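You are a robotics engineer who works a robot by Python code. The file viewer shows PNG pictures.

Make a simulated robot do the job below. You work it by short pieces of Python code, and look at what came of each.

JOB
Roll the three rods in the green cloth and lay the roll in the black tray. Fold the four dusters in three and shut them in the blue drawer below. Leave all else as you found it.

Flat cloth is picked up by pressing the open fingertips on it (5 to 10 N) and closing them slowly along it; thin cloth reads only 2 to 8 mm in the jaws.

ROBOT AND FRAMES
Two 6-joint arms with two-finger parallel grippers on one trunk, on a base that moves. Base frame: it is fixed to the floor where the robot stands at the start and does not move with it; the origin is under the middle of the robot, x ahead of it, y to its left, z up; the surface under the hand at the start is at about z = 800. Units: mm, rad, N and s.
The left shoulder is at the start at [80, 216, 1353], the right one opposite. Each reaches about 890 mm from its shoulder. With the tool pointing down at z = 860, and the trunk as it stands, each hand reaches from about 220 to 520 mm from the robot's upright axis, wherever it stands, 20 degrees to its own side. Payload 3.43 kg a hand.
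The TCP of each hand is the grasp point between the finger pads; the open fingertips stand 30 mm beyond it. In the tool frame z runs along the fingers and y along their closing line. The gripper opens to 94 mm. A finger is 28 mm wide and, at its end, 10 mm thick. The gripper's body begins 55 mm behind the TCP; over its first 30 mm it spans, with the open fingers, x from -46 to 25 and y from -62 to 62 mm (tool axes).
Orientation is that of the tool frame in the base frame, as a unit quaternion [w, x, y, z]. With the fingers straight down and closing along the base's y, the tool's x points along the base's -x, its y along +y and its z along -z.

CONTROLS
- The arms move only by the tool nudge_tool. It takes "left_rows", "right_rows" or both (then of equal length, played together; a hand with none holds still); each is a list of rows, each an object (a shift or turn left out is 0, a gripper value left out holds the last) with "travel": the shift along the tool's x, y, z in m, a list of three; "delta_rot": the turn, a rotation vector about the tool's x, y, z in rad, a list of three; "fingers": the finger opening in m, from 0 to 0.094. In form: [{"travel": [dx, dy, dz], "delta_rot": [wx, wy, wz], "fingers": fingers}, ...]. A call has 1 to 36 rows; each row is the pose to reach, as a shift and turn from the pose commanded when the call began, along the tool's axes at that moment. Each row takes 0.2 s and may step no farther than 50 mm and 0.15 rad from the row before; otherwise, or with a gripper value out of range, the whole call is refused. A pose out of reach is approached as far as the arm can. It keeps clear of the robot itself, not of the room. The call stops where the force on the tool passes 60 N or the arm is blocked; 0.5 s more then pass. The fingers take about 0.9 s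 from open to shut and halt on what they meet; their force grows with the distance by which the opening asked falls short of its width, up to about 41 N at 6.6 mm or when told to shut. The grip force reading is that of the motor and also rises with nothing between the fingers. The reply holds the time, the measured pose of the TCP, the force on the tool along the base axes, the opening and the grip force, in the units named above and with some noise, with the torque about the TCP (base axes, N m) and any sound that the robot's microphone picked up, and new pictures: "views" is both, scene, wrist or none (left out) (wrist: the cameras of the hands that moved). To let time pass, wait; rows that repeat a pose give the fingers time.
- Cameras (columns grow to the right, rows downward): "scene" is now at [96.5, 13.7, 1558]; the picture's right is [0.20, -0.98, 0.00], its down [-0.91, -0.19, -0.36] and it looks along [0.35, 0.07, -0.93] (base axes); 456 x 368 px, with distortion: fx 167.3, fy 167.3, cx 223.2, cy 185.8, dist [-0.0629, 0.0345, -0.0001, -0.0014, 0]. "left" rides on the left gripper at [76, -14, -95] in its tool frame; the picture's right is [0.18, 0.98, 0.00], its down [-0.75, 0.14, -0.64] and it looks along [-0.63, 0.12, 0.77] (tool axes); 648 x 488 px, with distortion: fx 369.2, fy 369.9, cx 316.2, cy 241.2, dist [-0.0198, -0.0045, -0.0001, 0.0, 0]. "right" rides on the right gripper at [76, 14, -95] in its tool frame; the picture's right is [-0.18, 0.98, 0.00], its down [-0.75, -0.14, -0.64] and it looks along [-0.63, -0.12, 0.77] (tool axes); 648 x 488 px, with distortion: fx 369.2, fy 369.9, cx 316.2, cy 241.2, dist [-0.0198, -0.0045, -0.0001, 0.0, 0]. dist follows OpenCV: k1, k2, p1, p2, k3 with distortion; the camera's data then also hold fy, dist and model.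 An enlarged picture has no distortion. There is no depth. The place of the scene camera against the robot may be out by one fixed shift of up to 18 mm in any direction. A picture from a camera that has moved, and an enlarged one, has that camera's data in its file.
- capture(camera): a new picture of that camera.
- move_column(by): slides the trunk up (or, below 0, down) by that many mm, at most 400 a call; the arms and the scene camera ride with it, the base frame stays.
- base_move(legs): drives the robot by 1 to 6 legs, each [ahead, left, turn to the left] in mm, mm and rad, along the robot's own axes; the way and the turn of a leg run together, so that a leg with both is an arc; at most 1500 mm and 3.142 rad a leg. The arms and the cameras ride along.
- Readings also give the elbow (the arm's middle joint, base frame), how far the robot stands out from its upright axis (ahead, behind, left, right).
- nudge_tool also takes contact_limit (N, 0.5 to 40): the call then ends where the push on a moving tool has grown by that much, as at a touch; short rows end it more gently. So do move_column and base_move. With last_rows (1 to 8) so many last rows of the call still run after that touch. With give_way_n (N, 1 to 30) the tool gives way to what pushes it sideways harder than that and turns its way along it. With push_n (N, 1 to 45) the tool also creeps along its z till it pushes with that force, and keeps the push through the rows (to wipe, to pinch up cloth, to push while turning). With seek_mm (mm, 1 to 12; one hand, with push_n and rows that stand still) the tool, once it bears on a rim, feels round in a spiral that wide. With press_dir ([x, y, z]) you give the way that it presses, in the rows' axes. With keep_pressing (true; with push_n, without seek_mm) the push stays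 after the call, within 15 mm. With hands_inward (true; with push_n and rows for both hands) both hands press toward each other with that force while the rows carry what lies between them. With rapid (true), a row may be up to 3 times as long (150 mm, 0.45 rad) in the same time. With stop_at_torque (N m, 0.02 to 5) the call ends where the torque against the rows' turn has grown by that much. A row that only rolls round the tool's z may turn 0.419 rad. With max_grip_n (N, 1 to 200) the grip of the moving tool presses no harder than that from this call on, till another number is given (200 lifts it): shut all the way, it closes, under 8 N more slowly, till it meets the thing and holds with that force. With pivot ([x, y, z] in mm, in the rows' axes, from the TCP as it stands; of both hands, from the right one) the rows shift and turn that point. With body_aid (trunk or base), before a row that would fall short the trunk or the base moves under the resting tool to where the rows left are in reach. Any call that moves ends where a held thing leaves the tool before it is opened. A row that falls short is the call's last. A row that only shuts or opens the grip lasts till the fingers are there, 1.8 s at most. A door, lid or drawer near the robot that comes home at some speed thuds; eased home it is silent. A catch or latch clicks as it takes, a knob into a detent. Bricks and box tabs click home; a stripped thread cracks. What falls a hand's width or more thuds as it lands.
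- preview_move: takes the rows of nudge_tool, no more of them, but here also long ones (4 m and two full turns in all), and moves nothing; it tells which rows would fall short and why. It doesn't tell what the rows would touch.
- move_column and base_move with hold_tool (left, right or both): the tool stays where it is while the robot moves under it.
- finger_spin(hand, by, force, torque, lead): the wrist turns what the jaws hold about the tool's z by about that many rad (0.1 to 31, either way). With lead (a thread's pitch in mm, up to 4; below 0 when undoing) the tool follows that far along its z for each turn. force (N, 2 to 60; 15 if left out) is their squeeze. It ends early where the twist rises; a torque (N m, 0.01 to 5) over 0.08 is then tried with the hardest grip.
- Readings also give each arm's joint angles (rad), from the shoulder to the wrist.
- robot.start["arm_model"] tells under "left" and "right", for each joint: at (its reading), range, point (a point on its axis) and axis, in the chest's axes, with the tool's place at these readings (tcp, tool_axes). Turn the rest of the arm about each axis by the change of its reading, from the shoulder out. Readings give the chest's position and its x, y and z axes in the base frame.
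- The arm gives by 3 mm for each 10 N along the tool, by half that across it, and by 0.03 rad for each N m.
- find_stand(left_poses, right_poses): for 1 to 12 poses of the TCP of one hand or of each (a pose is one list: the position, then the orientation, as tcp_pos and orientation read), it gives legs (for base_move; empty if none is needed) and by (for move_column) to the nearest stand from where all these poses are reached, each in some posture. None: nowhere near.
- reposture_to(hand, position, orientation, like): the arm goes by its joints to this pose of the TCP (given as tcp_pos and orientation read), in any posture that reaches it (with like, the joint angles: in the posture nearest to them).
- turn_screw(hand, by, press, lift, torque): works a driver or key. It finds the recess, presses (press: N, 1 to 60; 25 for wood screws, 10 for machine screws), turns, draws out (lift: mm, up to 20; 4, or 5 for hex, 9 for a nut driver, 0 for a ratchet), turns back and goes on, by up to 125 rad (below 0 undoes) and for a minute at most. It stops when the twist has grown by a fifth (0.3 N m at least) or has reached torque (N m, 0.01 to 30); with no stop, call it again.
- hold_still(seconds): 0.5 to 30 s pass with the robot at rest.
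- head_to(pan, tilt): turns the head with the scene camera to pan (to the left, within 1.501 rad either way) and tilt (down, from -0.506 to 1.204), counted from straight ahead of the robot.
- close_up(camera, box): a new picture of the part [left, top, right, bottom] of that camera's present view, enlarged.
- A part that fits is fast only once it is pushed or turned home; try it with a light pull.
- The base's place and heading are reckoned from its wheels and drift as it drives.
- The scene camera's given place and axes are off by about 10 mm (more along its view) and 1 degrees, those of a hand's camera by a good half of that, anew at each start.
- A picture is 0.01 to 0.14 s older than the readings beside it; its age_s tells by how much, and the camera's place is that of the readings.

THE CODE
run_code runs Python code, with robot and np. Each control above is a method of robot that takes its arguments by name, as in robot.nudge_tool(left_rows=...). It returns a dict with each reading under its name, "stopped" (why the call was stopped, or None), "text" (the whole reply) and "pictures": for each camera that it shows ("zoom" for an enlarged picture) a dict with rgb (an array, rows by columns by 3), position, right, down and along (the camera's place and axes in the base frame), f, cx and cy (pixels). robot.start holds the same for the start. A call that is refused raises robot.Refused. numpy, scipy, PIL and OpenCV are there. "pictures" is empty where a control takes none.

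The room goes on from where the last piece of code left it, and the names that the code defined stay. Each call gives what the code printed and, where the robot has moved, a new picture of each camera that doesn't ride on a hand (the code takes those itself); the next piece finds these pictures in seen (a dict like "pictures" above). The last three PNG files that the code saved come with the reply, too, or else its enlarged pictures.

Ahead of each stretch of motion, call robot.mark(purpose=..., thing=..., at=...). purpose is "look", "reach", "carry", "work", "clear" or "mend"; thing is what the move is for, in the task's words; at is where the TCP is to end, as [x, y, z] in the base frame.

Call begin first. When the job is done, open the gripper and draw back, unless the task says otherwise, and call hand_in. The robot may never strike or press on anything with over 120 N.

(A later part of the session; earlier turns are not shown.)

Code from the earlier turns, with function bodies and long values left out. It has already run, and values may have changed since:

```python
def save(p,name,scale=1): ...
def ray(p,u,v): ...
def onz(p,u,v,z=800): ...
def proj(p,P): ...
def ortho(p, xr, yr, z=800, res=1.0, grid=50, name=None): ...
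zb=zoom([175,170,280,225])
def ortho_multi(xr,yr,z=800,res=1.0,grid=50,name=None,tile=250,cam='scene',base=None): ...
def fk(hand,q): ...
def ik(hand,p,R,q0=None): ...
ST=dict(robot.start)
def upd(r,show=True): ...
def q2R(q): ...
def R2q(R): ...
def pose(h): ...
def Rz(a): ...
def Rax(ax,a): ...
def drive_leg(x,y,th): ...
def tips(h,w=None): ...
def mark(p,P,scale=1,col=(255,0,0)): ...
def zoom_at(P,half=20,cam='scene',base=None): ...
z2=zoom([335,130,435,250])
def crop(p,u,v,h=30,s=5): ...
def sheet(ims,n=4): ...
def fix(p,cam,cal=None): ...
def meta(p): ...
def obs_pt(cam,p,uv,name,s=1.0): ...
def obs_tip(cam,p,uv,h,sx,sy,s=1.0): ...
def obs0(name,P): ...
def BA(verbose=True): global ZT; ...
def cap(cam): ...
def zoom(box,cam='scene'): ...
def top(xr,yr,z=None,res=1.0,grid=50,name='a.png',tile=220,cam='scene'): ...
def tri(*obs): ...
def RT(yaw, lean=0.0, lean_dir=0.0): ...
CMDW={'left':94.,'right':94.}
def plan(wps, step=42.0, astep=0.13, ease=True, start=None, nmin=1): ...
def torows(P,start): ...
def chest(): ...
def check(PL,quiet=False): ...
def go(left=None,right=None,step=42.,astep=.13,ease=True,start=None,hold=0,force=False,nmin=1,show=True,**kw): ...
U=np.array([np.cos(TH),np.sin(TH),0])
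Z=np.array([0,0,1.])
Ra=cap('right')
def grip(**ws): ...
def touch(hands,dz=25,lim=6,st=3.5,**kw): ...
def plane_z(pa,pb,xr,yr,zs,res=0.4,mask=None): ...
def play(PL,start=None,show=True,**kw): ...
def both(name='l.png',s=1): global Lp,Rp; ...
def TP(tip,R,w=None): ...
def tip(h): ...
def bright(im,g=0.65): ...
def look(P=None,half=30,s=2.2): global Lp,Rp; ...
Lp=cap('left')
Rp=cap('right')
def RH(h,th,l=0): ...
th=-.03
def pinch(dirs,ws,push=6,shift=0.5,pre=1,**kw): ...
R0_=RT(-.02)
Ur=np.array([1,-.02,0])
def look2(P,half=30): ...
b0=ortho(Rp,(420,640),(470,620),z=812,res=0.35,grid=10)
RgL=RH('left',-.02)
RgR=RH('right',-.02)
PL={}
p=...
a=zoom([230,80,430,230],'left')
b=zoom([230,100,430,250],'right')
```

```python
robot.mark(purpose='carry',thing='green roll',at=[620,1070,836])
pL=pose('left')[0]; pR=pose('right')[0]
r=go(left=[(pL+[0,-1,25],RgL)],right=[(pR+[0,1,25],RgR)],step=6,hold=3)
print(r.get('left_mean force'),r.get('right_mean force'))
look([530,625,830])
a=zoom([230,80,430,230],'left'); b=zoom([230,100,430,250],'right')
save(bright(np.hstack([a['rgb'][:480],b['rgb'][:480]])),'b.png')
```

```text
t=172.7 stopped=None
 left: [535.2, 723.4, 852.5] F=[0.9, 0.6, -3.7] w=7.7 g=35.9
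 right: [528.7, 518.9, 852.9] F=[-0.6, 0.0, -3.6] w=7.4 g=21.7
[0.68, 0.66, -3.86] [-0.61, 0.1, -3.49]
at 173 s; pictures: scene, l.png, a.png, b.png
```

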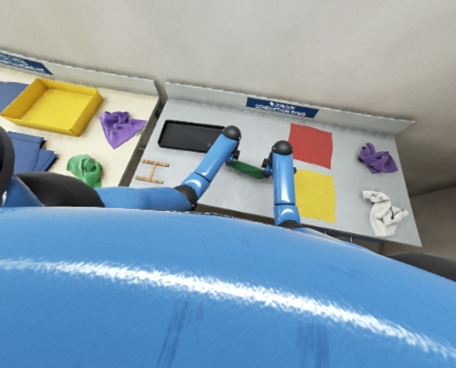

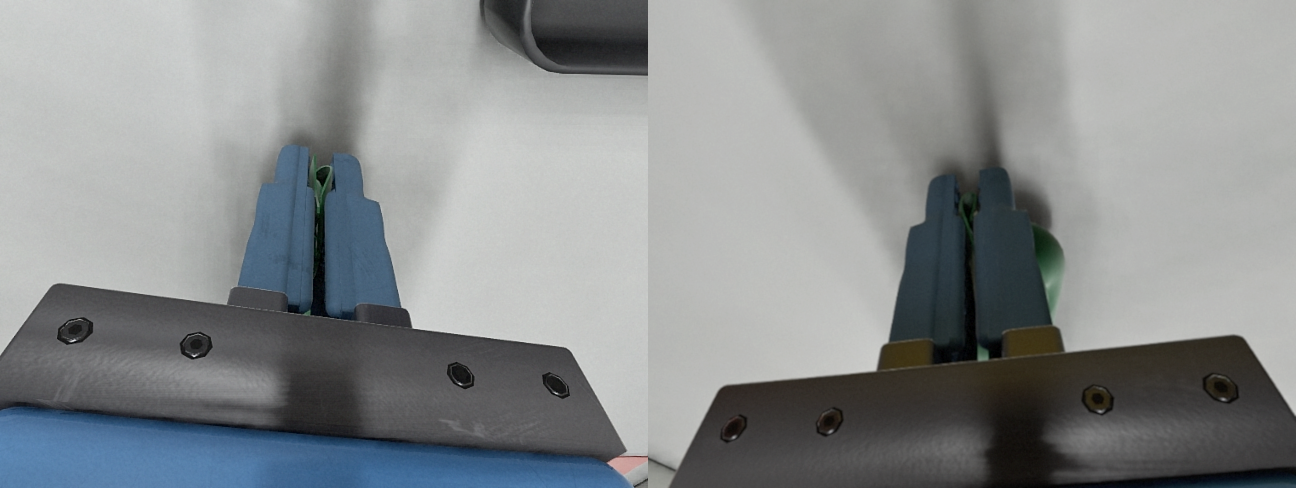

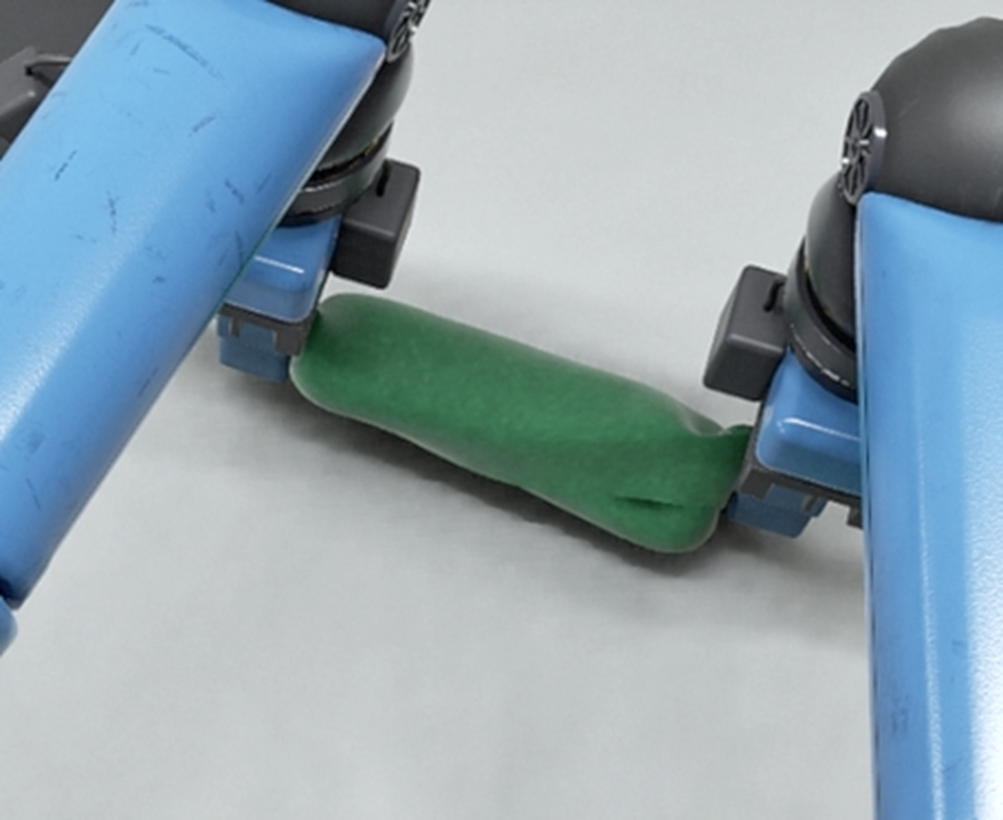

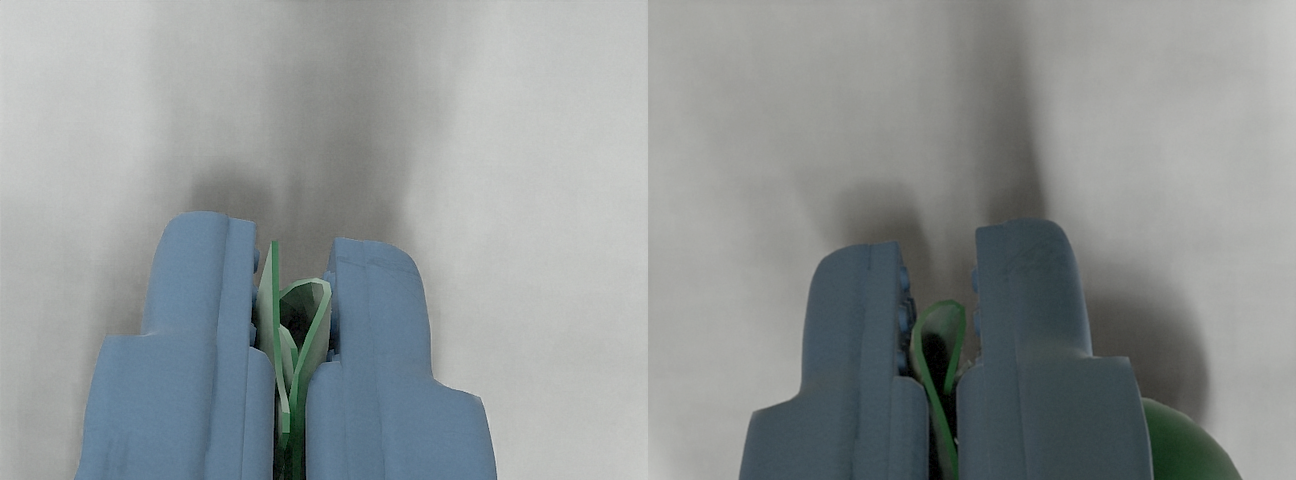

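```python
pL=pose('left')[0]; pR=pose('right')[0]
r=go(left=[([pL[0],pL[1],897],RgL)],right=[([pR[0],pR[1],897],RgR)],step=14,hold=2)
print(r.get('left_mean force'),r.get('right_mean force'))
z=zoom_at([530,622,865],30); save(bright(z['rgb'],.8),'b.png',2)
ok=ST['left_ft_force'][2]<-2.2 and ST['right_ft_force'][2]<-2.2
if ok:
    r=upd(robot.base_move(legs=[drive_leg(32,845,0.095)])); print(ST['robot x, y, heading'])
look((tip('left')+tip('right'))/2,half=40)
```

```text
t=174.2 stopped=None
 left: [535.3, 723.4, 897.1] F=[-0.8, -0.2, -4.3] w=7.6 g=35.3
 right: [528.2, 518.8, 897.3] F=[-1.4, 1.0, -3.9] w=7.4 g=22.7
[-0.77, -0.12, -3.96] [-1.55, 1.13, -3.75]
t=184.4 stopped=None
 left: [546.4, 962.7, 897.3] F=[0.6, 1.1, -2.8] w=7.6 g=35.7
 right: [540.2, 758.4, 897.3] F=[-1.0, 1.1, -3.6] w=7.4 g=21.9
[31.1, 850.8, 0.09]
at 185 s; pictures: scene, b.png, l.png, a.png
```

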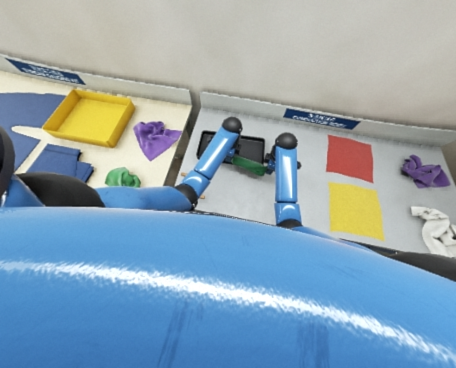

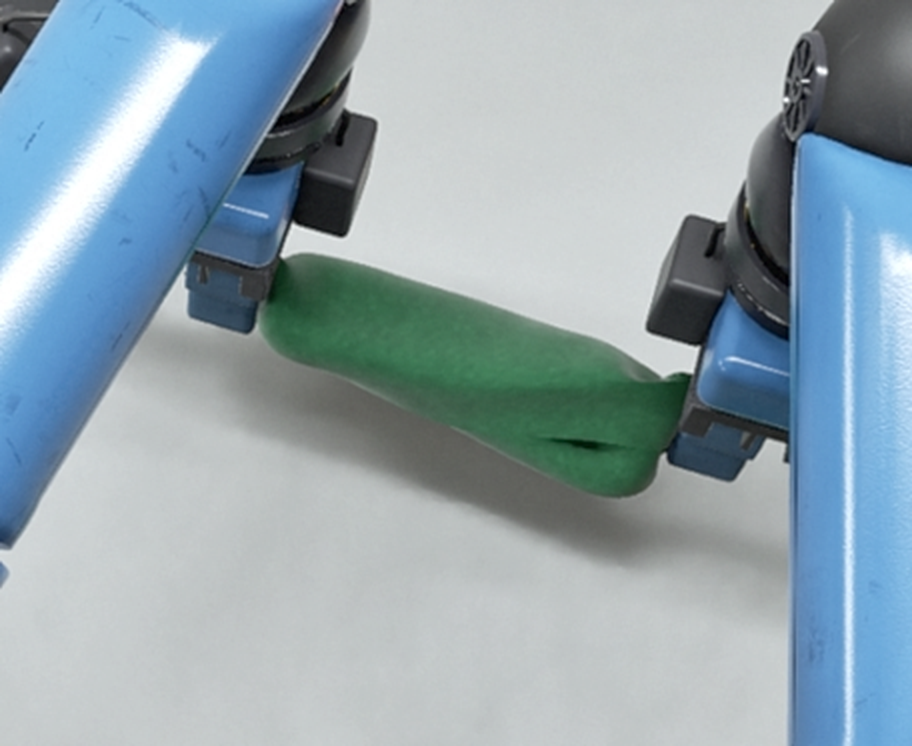

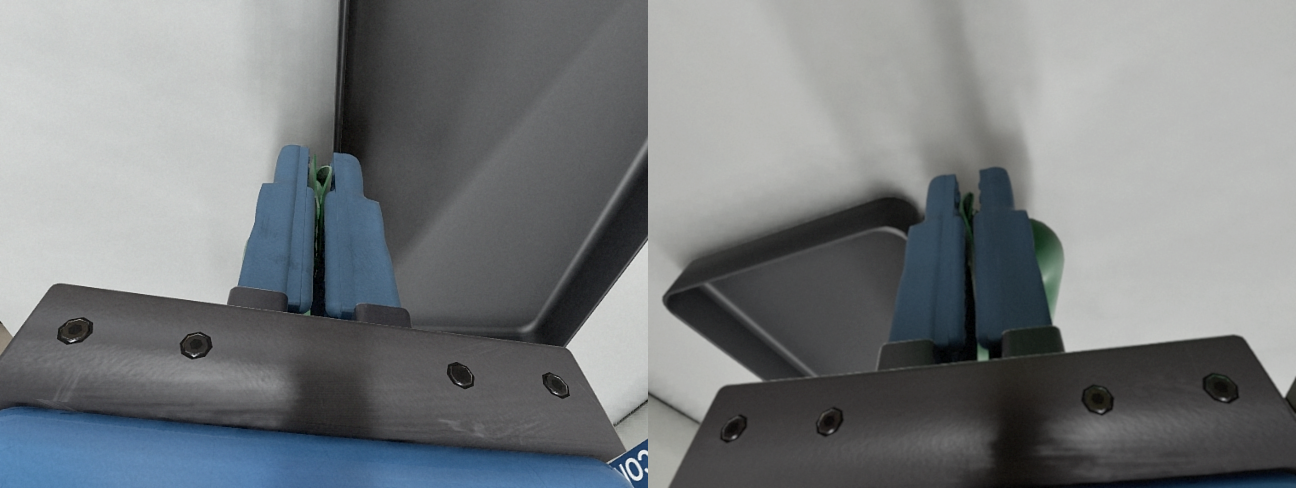

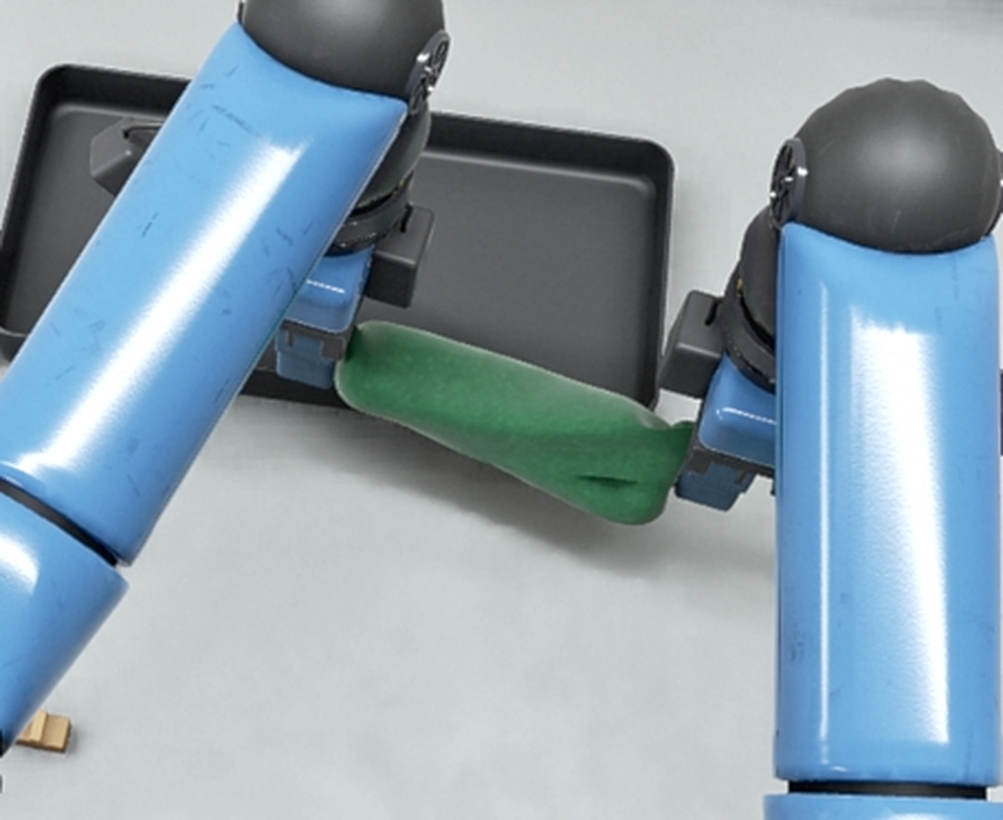

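```python
import time; T0=time.time()
def pair(c,th,half,z,l=0,w=None,rot=None):
    c=np.array([c[0],c[1],z],float); v=np.array([-np.sin(th),np.cos(th),0]); r=th if rot is None else rot
    return (c+v*half,RH('left',r,l),w),(c-v*half,RH('right',r,l),w)
half=np.linalg.norm(pose('left')[0]-pose('right')[0])/2
ps=[pair((590,920),.05,half,899),pair((634,966),.13,half,893),pair((636,968),.14,half,858)]
go(left=[p[0] for p in ps],right=[p[1] for p in ps],step=24)
look((tip('left')+tip('right'))/2,half=40)
print(time.time()-T0)
```

```text
t=187.0 stopped=None
 left: [621.4, 1067.7, 858.2] F=[-1.3, -0.5, -1.1] w=7.6 g=34.3
 right: [650.6, 865.1, 857.9] F=[-1.3, 2.2, -2.7] w=7.4 g=21.2
29.460806131362915
at 187 s; pictures: scene, l.png, a.png
```

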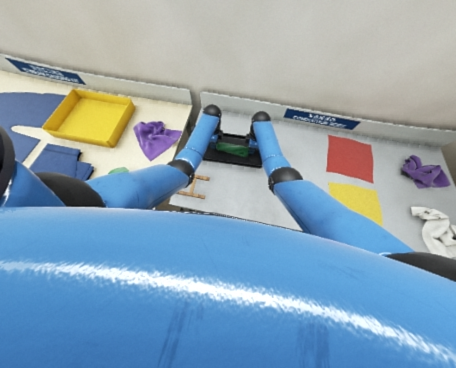

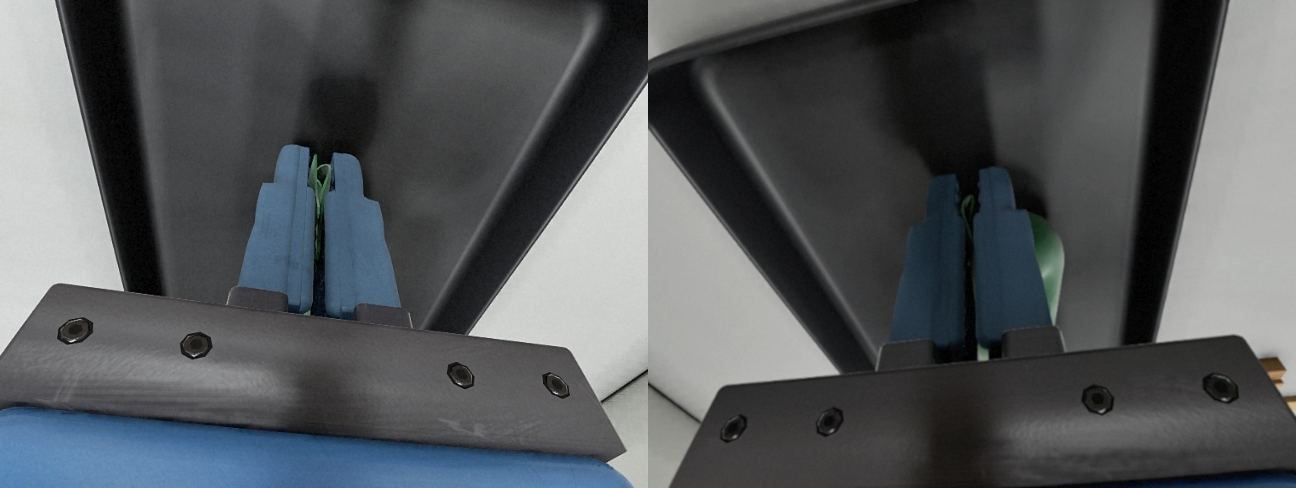

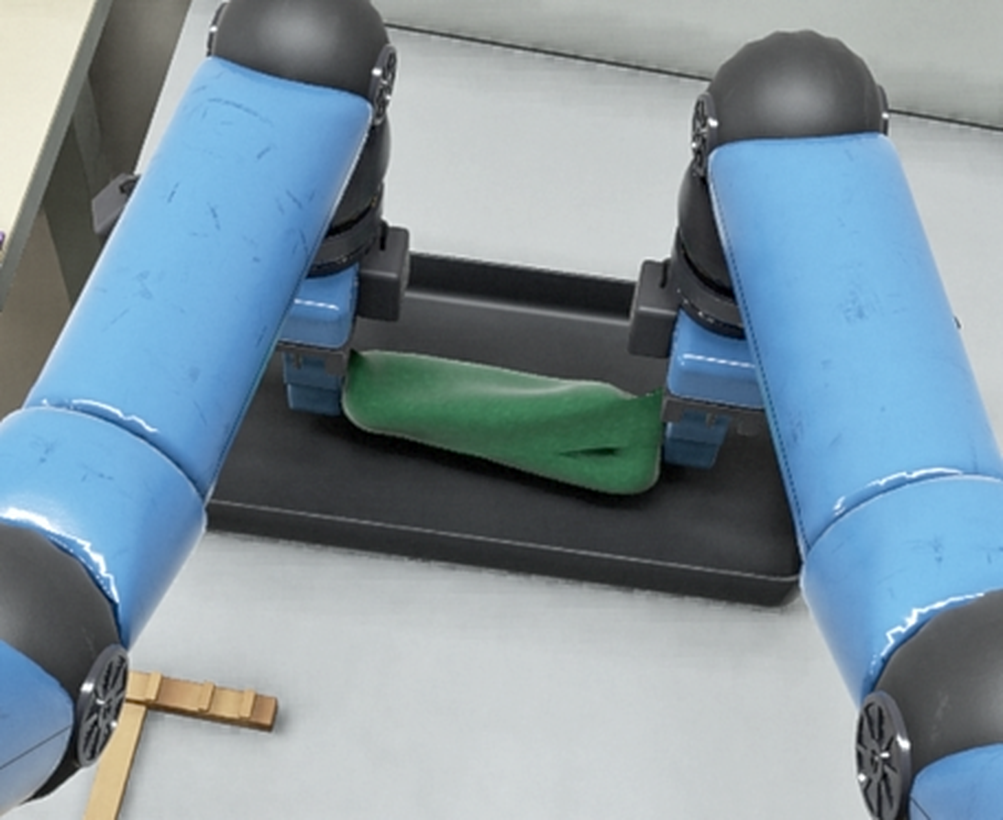

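```python
ps=[pair((635,968),.14,half,848),pair((629,967),.14,half,837)]
go(left=[p[0] for p in ps],right=[p[1] for p in ps],step=7,hold=1)
robot.mark(purpose='clear',thing='green roll',at=[600,1085,905])
PL={'left':[],'right':[]}
for w,z,o in[(18,837,0),(34,837,0),(50,838,2),(62,846,5),(66,868,9),(66,895,14),(66,908,16)]:
    a,b=pair((629-(z-837)*.1,967),.14,half+o,z,w=w); PL['left'].append(a); PL['right'].append(b)
print(check(PL)); play(PL)
look(np.array([629,967,815]),half=30)
```

```text
t=188.5 stopped=None
 left: [616.3, 1068.5, 842.8] F=[1.2, 1.6, 8.5] w=7.7 g=35.3
 right: [642.9, 865.5, 838.5] F=[-1.0, -0.8, 0.2] w=7.4 g=21.8
True
t=195.1 stopped=None
 left: [604.4, 1083.3, 902.3] F=[-1.3, -0.9, -0.7] w=66.0 g=0.0
 right: [637.7, 850.4, 906.9] F=[-0.7, 1.0, -2.0] w=66.1 g=0.0
at 195 s; pictures: scene, l.png, a.png
```

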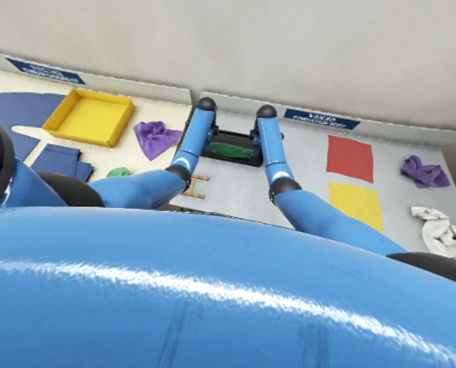

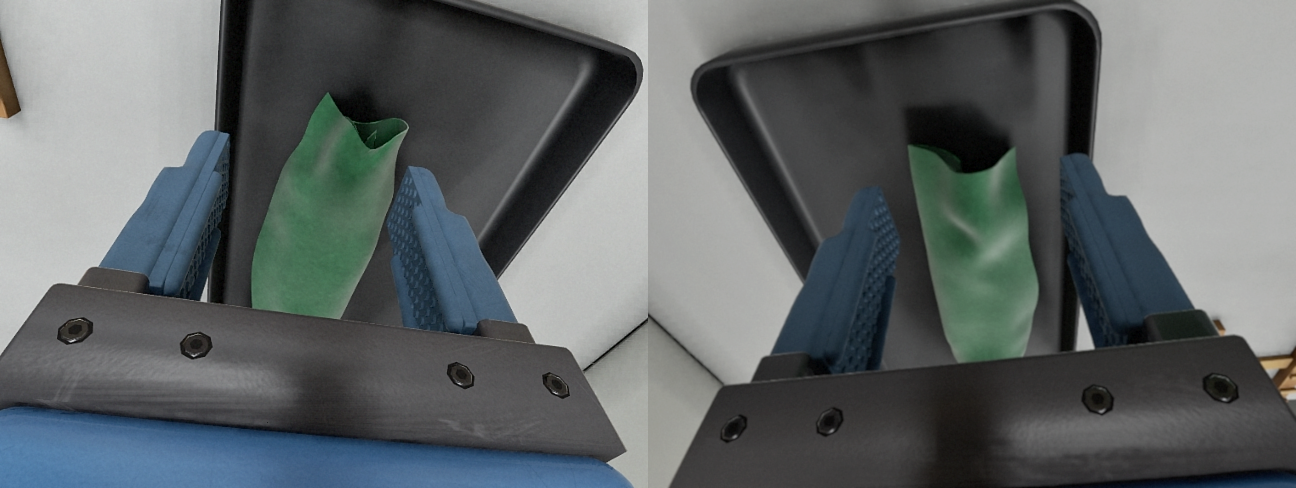

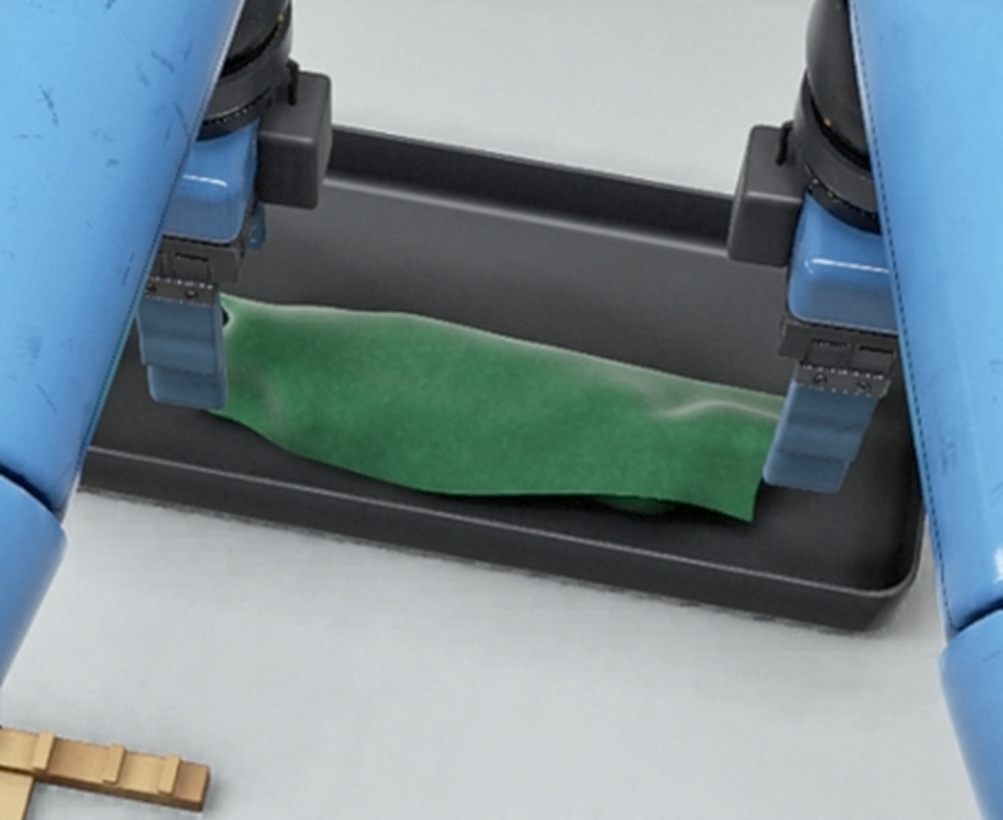

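```python
a=zoom([260,70,440,205],'left'); b=zoom([230,110,410,245],'right')
save(bright(np.hstack([a['rgb'][:480],b['rgb'][:480]]),.5),'l.png')
top((500,800),(770,1170),z=812,res=0.4,grid=20,name='a.png');
a=ortho(Lp,(520,720),(940,1140),z=812,res=0.35,grid=20); b=ortho(Rp,(520,720),(800,1000),z=812,res=0.35,grid=20); save(bright(np.hstack([a,b])),'c.png')
```

```text
at 195 s; pictures: l.png, a.png, c.png
```

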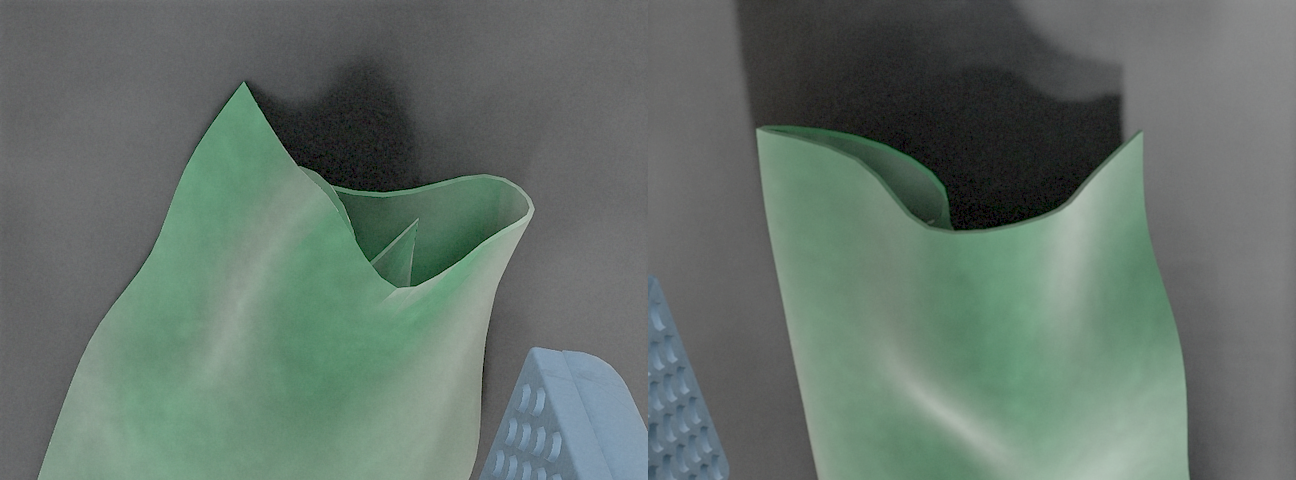

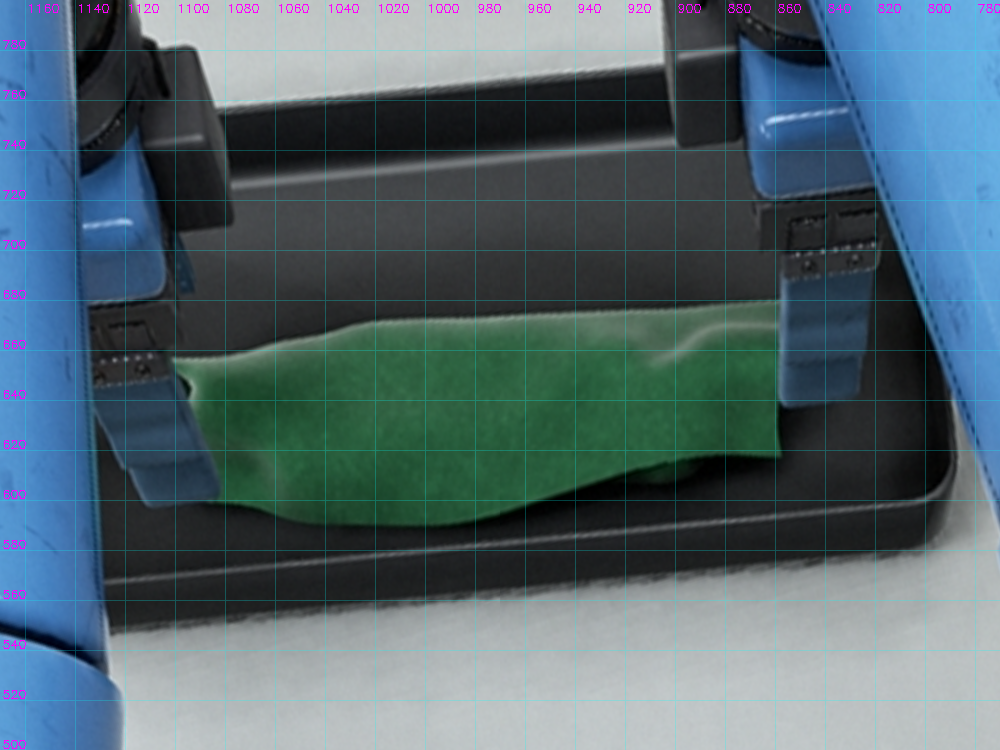

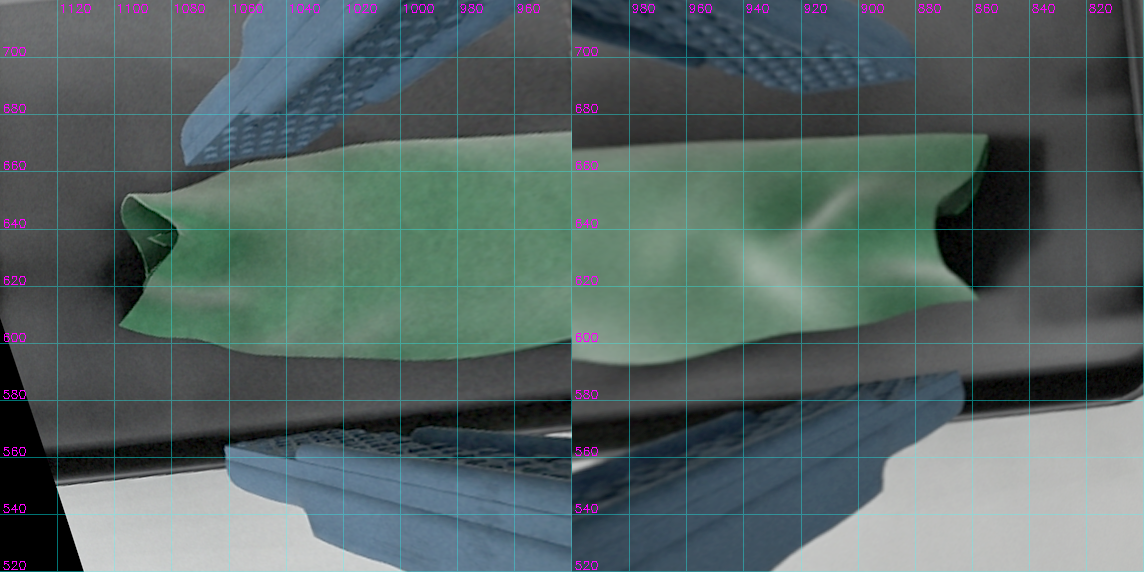

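```python
zbf=fix(zb,'scene'); zbf['position']=zbf['position']+np.array([3,8,0]); z2f=fix(z2,'scene')
print('right corner',tri((zbf,567/2,429/2),(z2f,192/1.5,522/1.5)))
print('right base',tri((zbf,573/2,371/2),(z2f,192/1.5,494/1.5)))
print('left base',tri((zbf,352/2,346/2),(z2f,71/1.5,470/1.5)))
for n,(u,v) in dict(edgeL=(70,267),edgeR=(870,352)).items(): print(n,onz(zbf,u/2,v/2,800).round())
# drawer front corners on the vertical plane through the handle's feet
def onplane(p,u,v,P0,n):
    o,d=ray(p,u,v); return o+d*((P0-o)@n)/(d@n)
Pb=tri((zbf,573/2,371/2),(z2f,192/1.5,494/1.5))[0]
for n,(u,v) in dict(TL=(80,283),BL=(112,342),TR=(862,368),BR=(815,417)).items(): print(n,onplane(zbf,u/2,v/2,Pb,U).round())
Rf=fix(Ra['raw'],'right'); C0=np.array([21,617,0.]); V0=np.array([-np.sin(.089),np.cos(.089),0]); U0=np.array([np.cos(.089),np.sin(.089),0])
for u,v in[(540,95),(560,90),(600,38),(640,45),(565,130),(640,175),(462,170),(433,20),(575,163)]:
    P=onplane(Rf,u,v,C0,V0); print((u,v),((P-C0)@U0).round(),P[2].round())
save(bright(Ra['rgb'][0:330,380:648]),'a.png',3)
```

```text
right corner (array([354.12910334, -37.92537849, 670.56866493]), [2.6, 2.6])
right base (array([388.52674628, -34.78042134, 675.10655827]), [0.0, 0.0])
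left base (array([374.27959448, 106.89330494, 675.96535936]), [0.6, 0.6])
edgeL [347. 259. 800.]
edgeR [ 393. -186.  800.]
TL [362. 273. 729.]
BL [362. 274. 615.]
TR [ 402. -197.  747.]
BR [ 402. -198.  641.]
(540, 95) -49.0 280.0
(560, 90) -89.0 272.0
(600, 38) -309.0 10.0
(640, 45) -344.0 101.0
(565, 130) -22.0 428.0
(640, 175) -45.0 574.0
(462, 170) 160.0 500.0
(433, 20) -29.0 -486.0
(575, 163) 12.0 525.0
at 195 s; pictures: a.png
```

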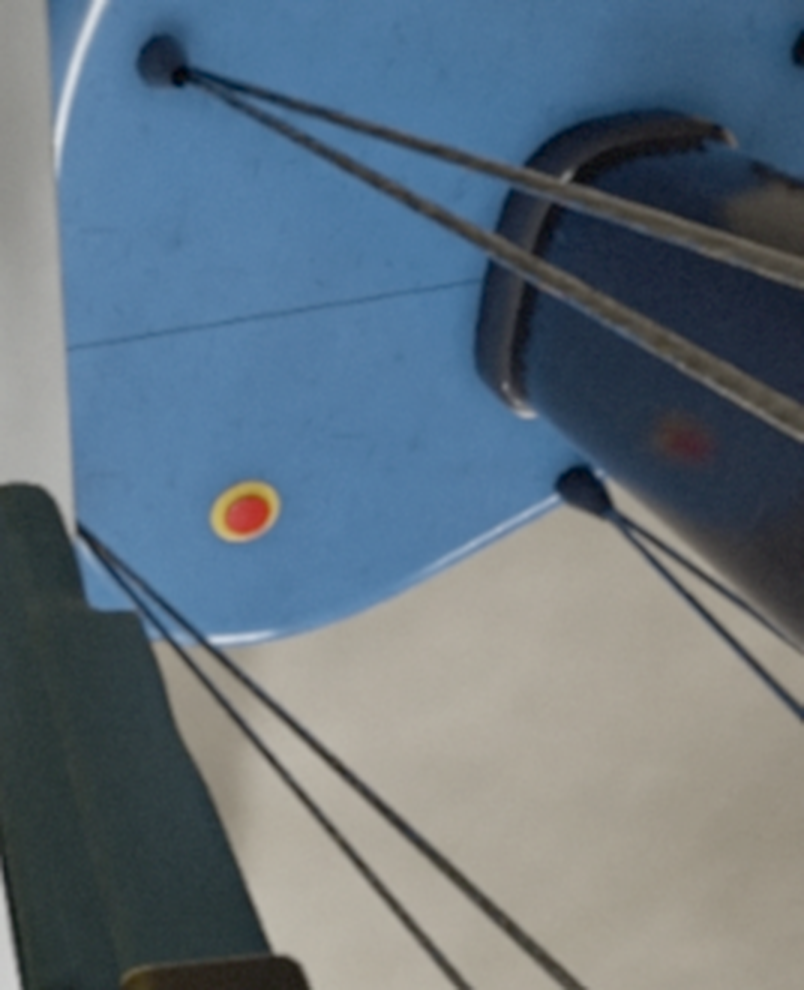

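```python
TH=0.098; U=np.array([np.cos(TH),np.sin(TH),0]); V=np.array([-np.sin(TH),np.cos(TH),0])
def rel(a,l,z):
    x,y,t=ST['robot x, y, heading']; return np.array([x+a*np.cos(t)-l*np.sin(t),y+a*np.sin(t)+l*np.cos(t),z])
robot.mark(purpose='clear',thing='green roll',at=rel(440,190,930).round().tolist())
go(left=[(rel(550,180,925),RH('left',TH,.1),50),(rel(440,190,935),RH('left',TH,.25),32)],right=[(rel(580,-90,930),RH('right',TH,.2),50),(rel(470,-215,935),RH('right',TH,.7),34)],step=38)
z=zoom_at([629,967,815],34); save(bright(z['rgb'],.8),'a.png',2)
robot.mark(purpose='look',thing='floor behind the drawer stand',at=rel(470,-215,935).round().tolist())
r=upd(robot.head_to(pan=-1.45,tilt=0.85),False); S=cap('scene')
pts=[[x,y,0] for x in(-620,-400,-200,0) for y in(-150,150,450)]
save(mark(S,pts,2.5),'b.png')
```

```text
t=196.9 stopped=None
 left: [452.5, 1079.4, 936.0] F=[0.2, -0.6, -0.6] w=33.7 g=0.1
 right: [518.5, 679.6, 935.4] F=[-0.7, 0.8, -3.0] w=35.1 g=0.0
at 199 s; pictures: scene, a.png, b.png
```

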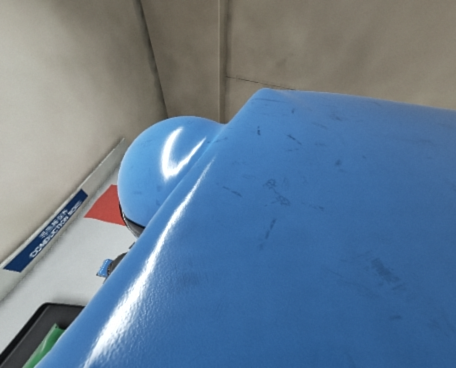

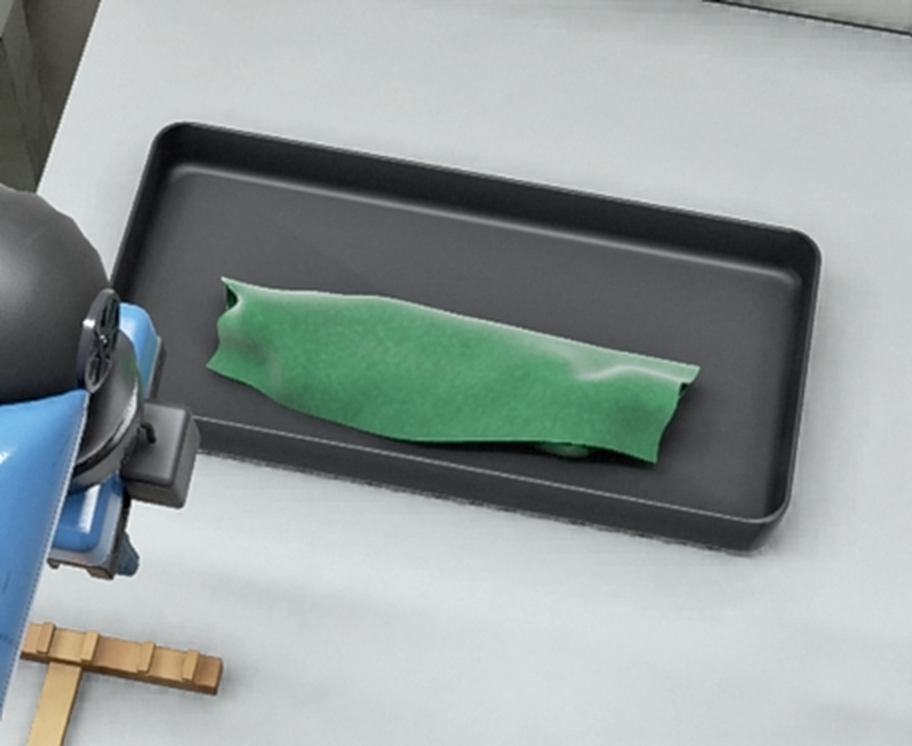

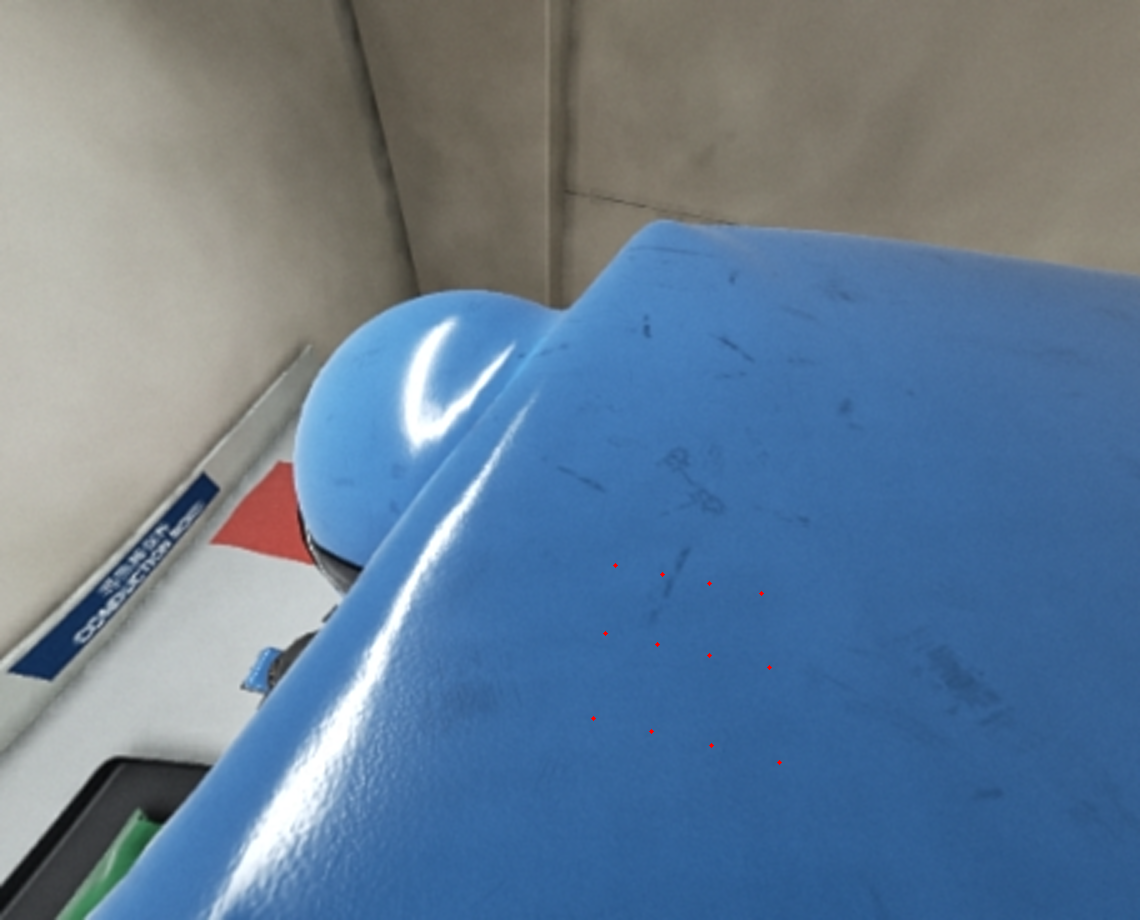

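```python
O=np.array([370,36,0.])
def B(a,b,z=0): return O+U*a+V*b+Z*z
def toB(P): d=np.array(P,float)-O; return np.array([d@U,d@V,P[2]]).round(1)
upd(robot.head_to(pan=0.0,tilt=1.1),False)
robot.mark(purpose='reach',thing='blue drawer',at=B(-45,0,680).round().tolist())
s=B(-585,195)
r=upd(robot.base_move(legs=[drive_leg(s[0],s[1],TH)])); print(ST['robot x, y, heading'],ST['stands out'])
upd(robot.move_column(by=-50))
z=zoom_at(B(0,0,700),55); save(bright(z['rgb'],.8),'a.png',2.2)
top((250,1050),(-280,520),res=0.9,name='b.png'); Z3=z
```

```text
t=206.3 stopped=None
 left: [193.0, 388.7, 936.0] F=[0.0, 0.2, -0.6] w=33.7 g=0.1
 right: [265.4, -10.7, 935.1] F=[-0.5, -1.4, -1.5] w=35.1 g=0.0
[-228.3, 157.2, 0.107] [510.0, 350.0, 360.0, 360.0]
t=207.5 stopped=None
 left: [193.0, 387.4, 886.6] F=[-0.3, 0.0, 0.2] w=33.7 g=0.0
 right: [265.3, -11.8, 885.3] F=[-0.2, -0.5, -2.4] w=35.1 g=0.1
at 208 s; pictures: scene, a.png, b.png
```

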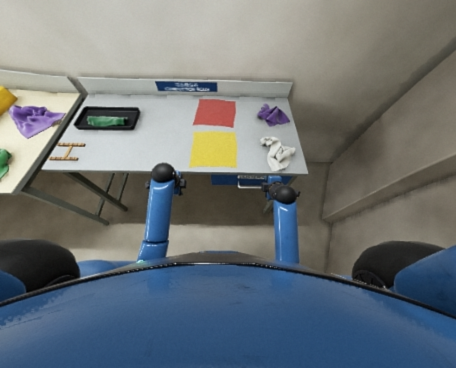

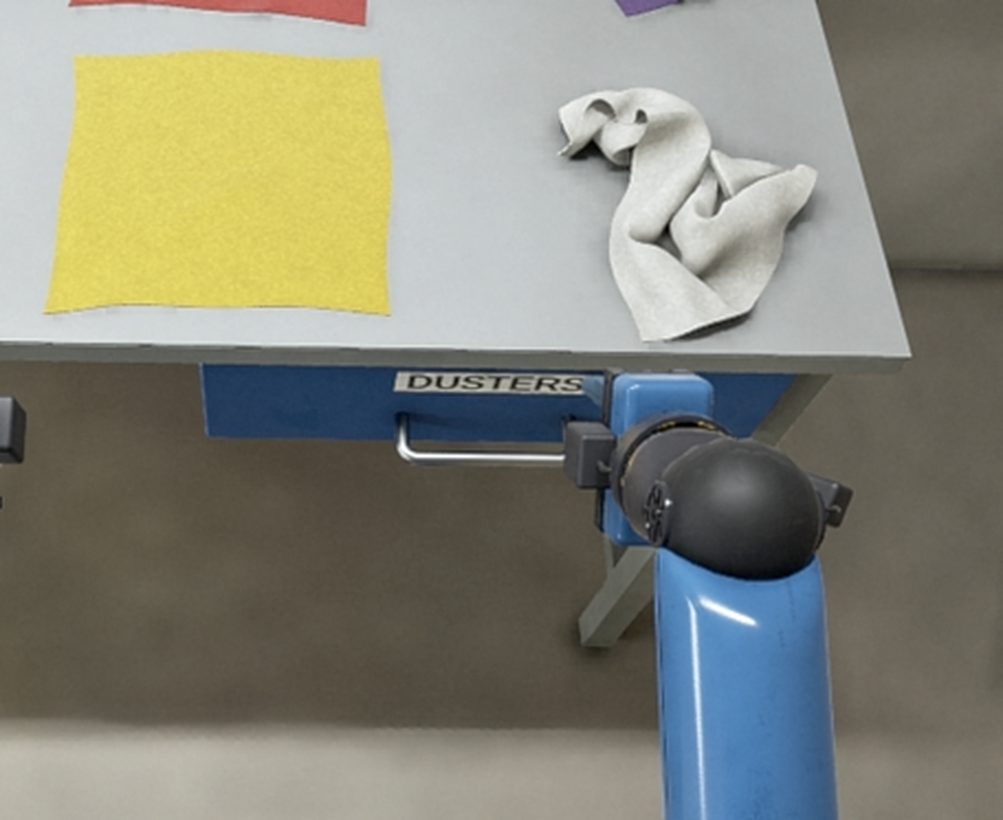

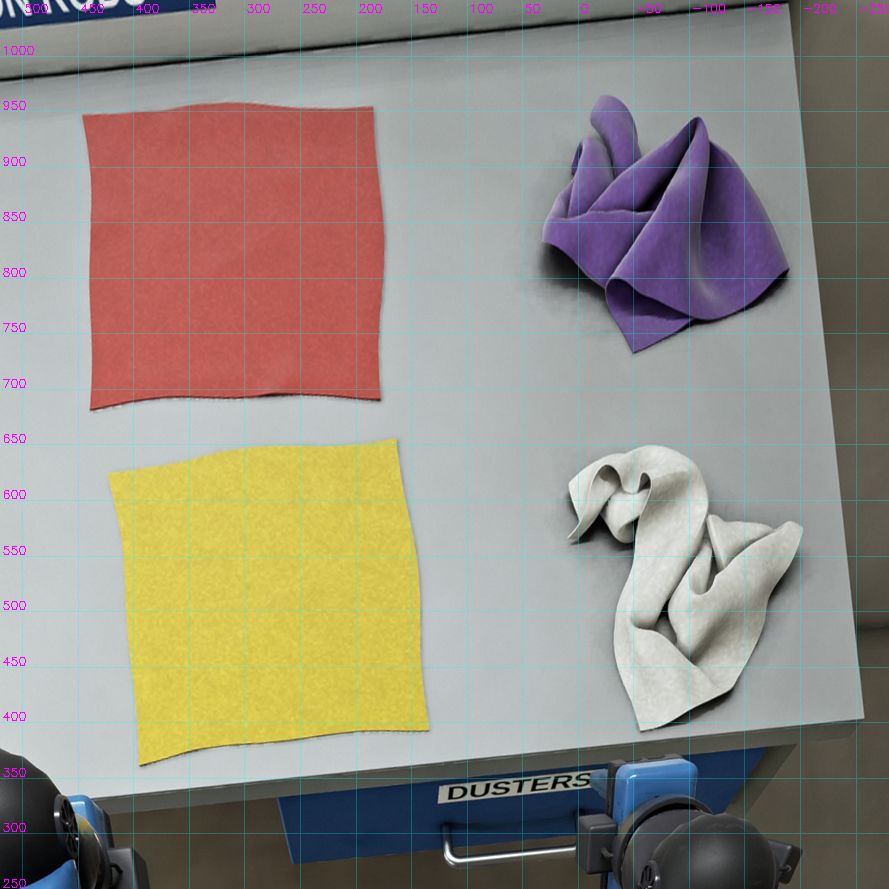

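```python
TH=0.103; U=np.array([np.cos(TH),np.sin(TH),0]); V=np.array([-np.sin(TH),np.cos(TH),0]); O=np.array([373.5,36,0.])
look()
print(tri((zbf,353/2,407/2),(Z3,405/2.2,456/2.2)))
print(tri((zbf,352/2,346/2),(Z3,404/2.2,418/2.2)))
print(toB(pose('right')[0]),toB(pose('left')[0]),toB(np.r_[ST['robot x, y, heading'][:2],0]))
```

```text
(array([341.52177396, 102.1439354 , 663.40661009]), [4.5, 4.5])
(array([378.56456857, 108.58122744, 665.96244638]), [0.9, 0.9])
[-112.5  -36.4  885.3] [-143.4  368.1  886.6] [-586.3  182.1    0. ]
at 208 s; pictures: l.png
```

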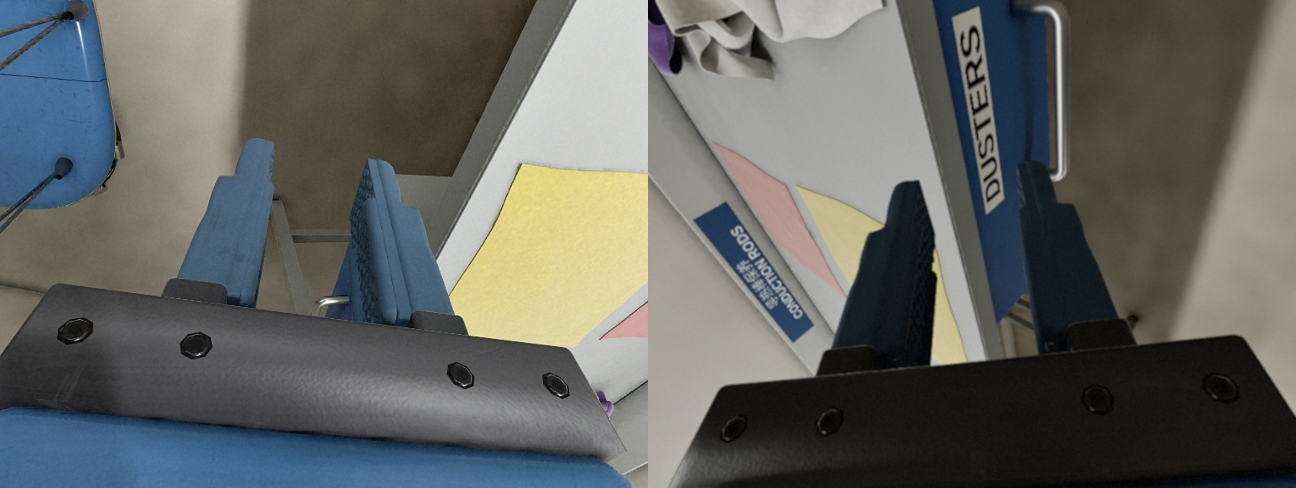

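```python
print('left corner',[ (toB(P),e) for P,e in [tri((Rp,412,176),(Z3,406/2.2,456/2.2),(Lp,322,302))]])
print('left corner R+L',[ (toB(P),e) for P,e in [tri((Rp,412,176),(Lp,322,302))]])
print('left foot',[ (toB(P),e) for P,e in [tri((Z3,404/2.2,418/2.2),(Lp,347,300))]])
for z in (660,675,690,705):
    print(z,toB(onz(Rp,414,95,z)),toB(onz(Z3,490/2.2,458/2.2,z)),toB(onz(Rp,412,12,z)),toB(onz(Rp,412,176,z)),toB(onz(Lp,322,302,z)))
```

```text
left corner [(array([-26.1,  72.8, 680. ]), [0.5, 3.7, 4.0])]
left corner R+L [(array([-24.4,  72.4, 680.8]), [2.2, 2.2])]
left foot [(array([  9.1,  74.2, 681.1]), [3.8, 3.8])]
660 [-17.8   5.  660. ] [-2.08e+01  2.00e-01  6.60e+02] [-16.7 -57.9 660. ] [-15.1  86.6 660. ] [-11.  45. 660.]
675 [-26.2  -1.5 675. ] [-28.4   3.2 675. ] [-25.1 -61.1 675. ] [-23.6  75.8 675. ] [-18.9  63.8 675. ]
690 [-34.5  -8.  690. ] [-36.    6.2 690. ] [-33.5 -64.3 690. ] [-32.1  65.1 690. ] [-26.8  82.6 690. ]
705 [-42.9 -14.5 705. ] [-43.6   9.2 705. ] [-42.  -67.5 705. ] [-40.6  54.3 705. ] [-34.7 101.5 705. ]
at 208 s; pictures: none, as the robot has not moved
```

```python
Rh=RH('right',TH,1.15); bar=B(-28,0,680); tz=Rh[:,2]
robot.mark(purpose='reach',thing='handle of the blue drawer',at=(bar-tz*16).round().tolist())
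go(right=[(B(-120,-15,790),RH('right',TH,.95),36),(bar-tz*70,Rh,36)],step=38)
Rq=Rp; look()
save(mark(Rp,[bar+V*b for b in(-60,-30,0,30,60)],1.5),'r.png')
for z in (672,680,688): print(z,toB(onz(Rq,414,95,z)))
```

```text
t=210.2 stopped=None
 left: [192.2, 387.3, 886.6] F=[-0.1, 0.5, -0.1] w=33.7 g=0.1
 right: [280.9, 25.8, 708.3] F=[0.3, 0.6, -2.1] w=35.1 g=0.1
672 [-2.45e+01 -2.00e-01  6.72e+02]
680 [-29.   -3.6 680. ]
688 [-33.4  -7.1 688. ]
at 210 s; pictures: scene, l.png, r.png
```

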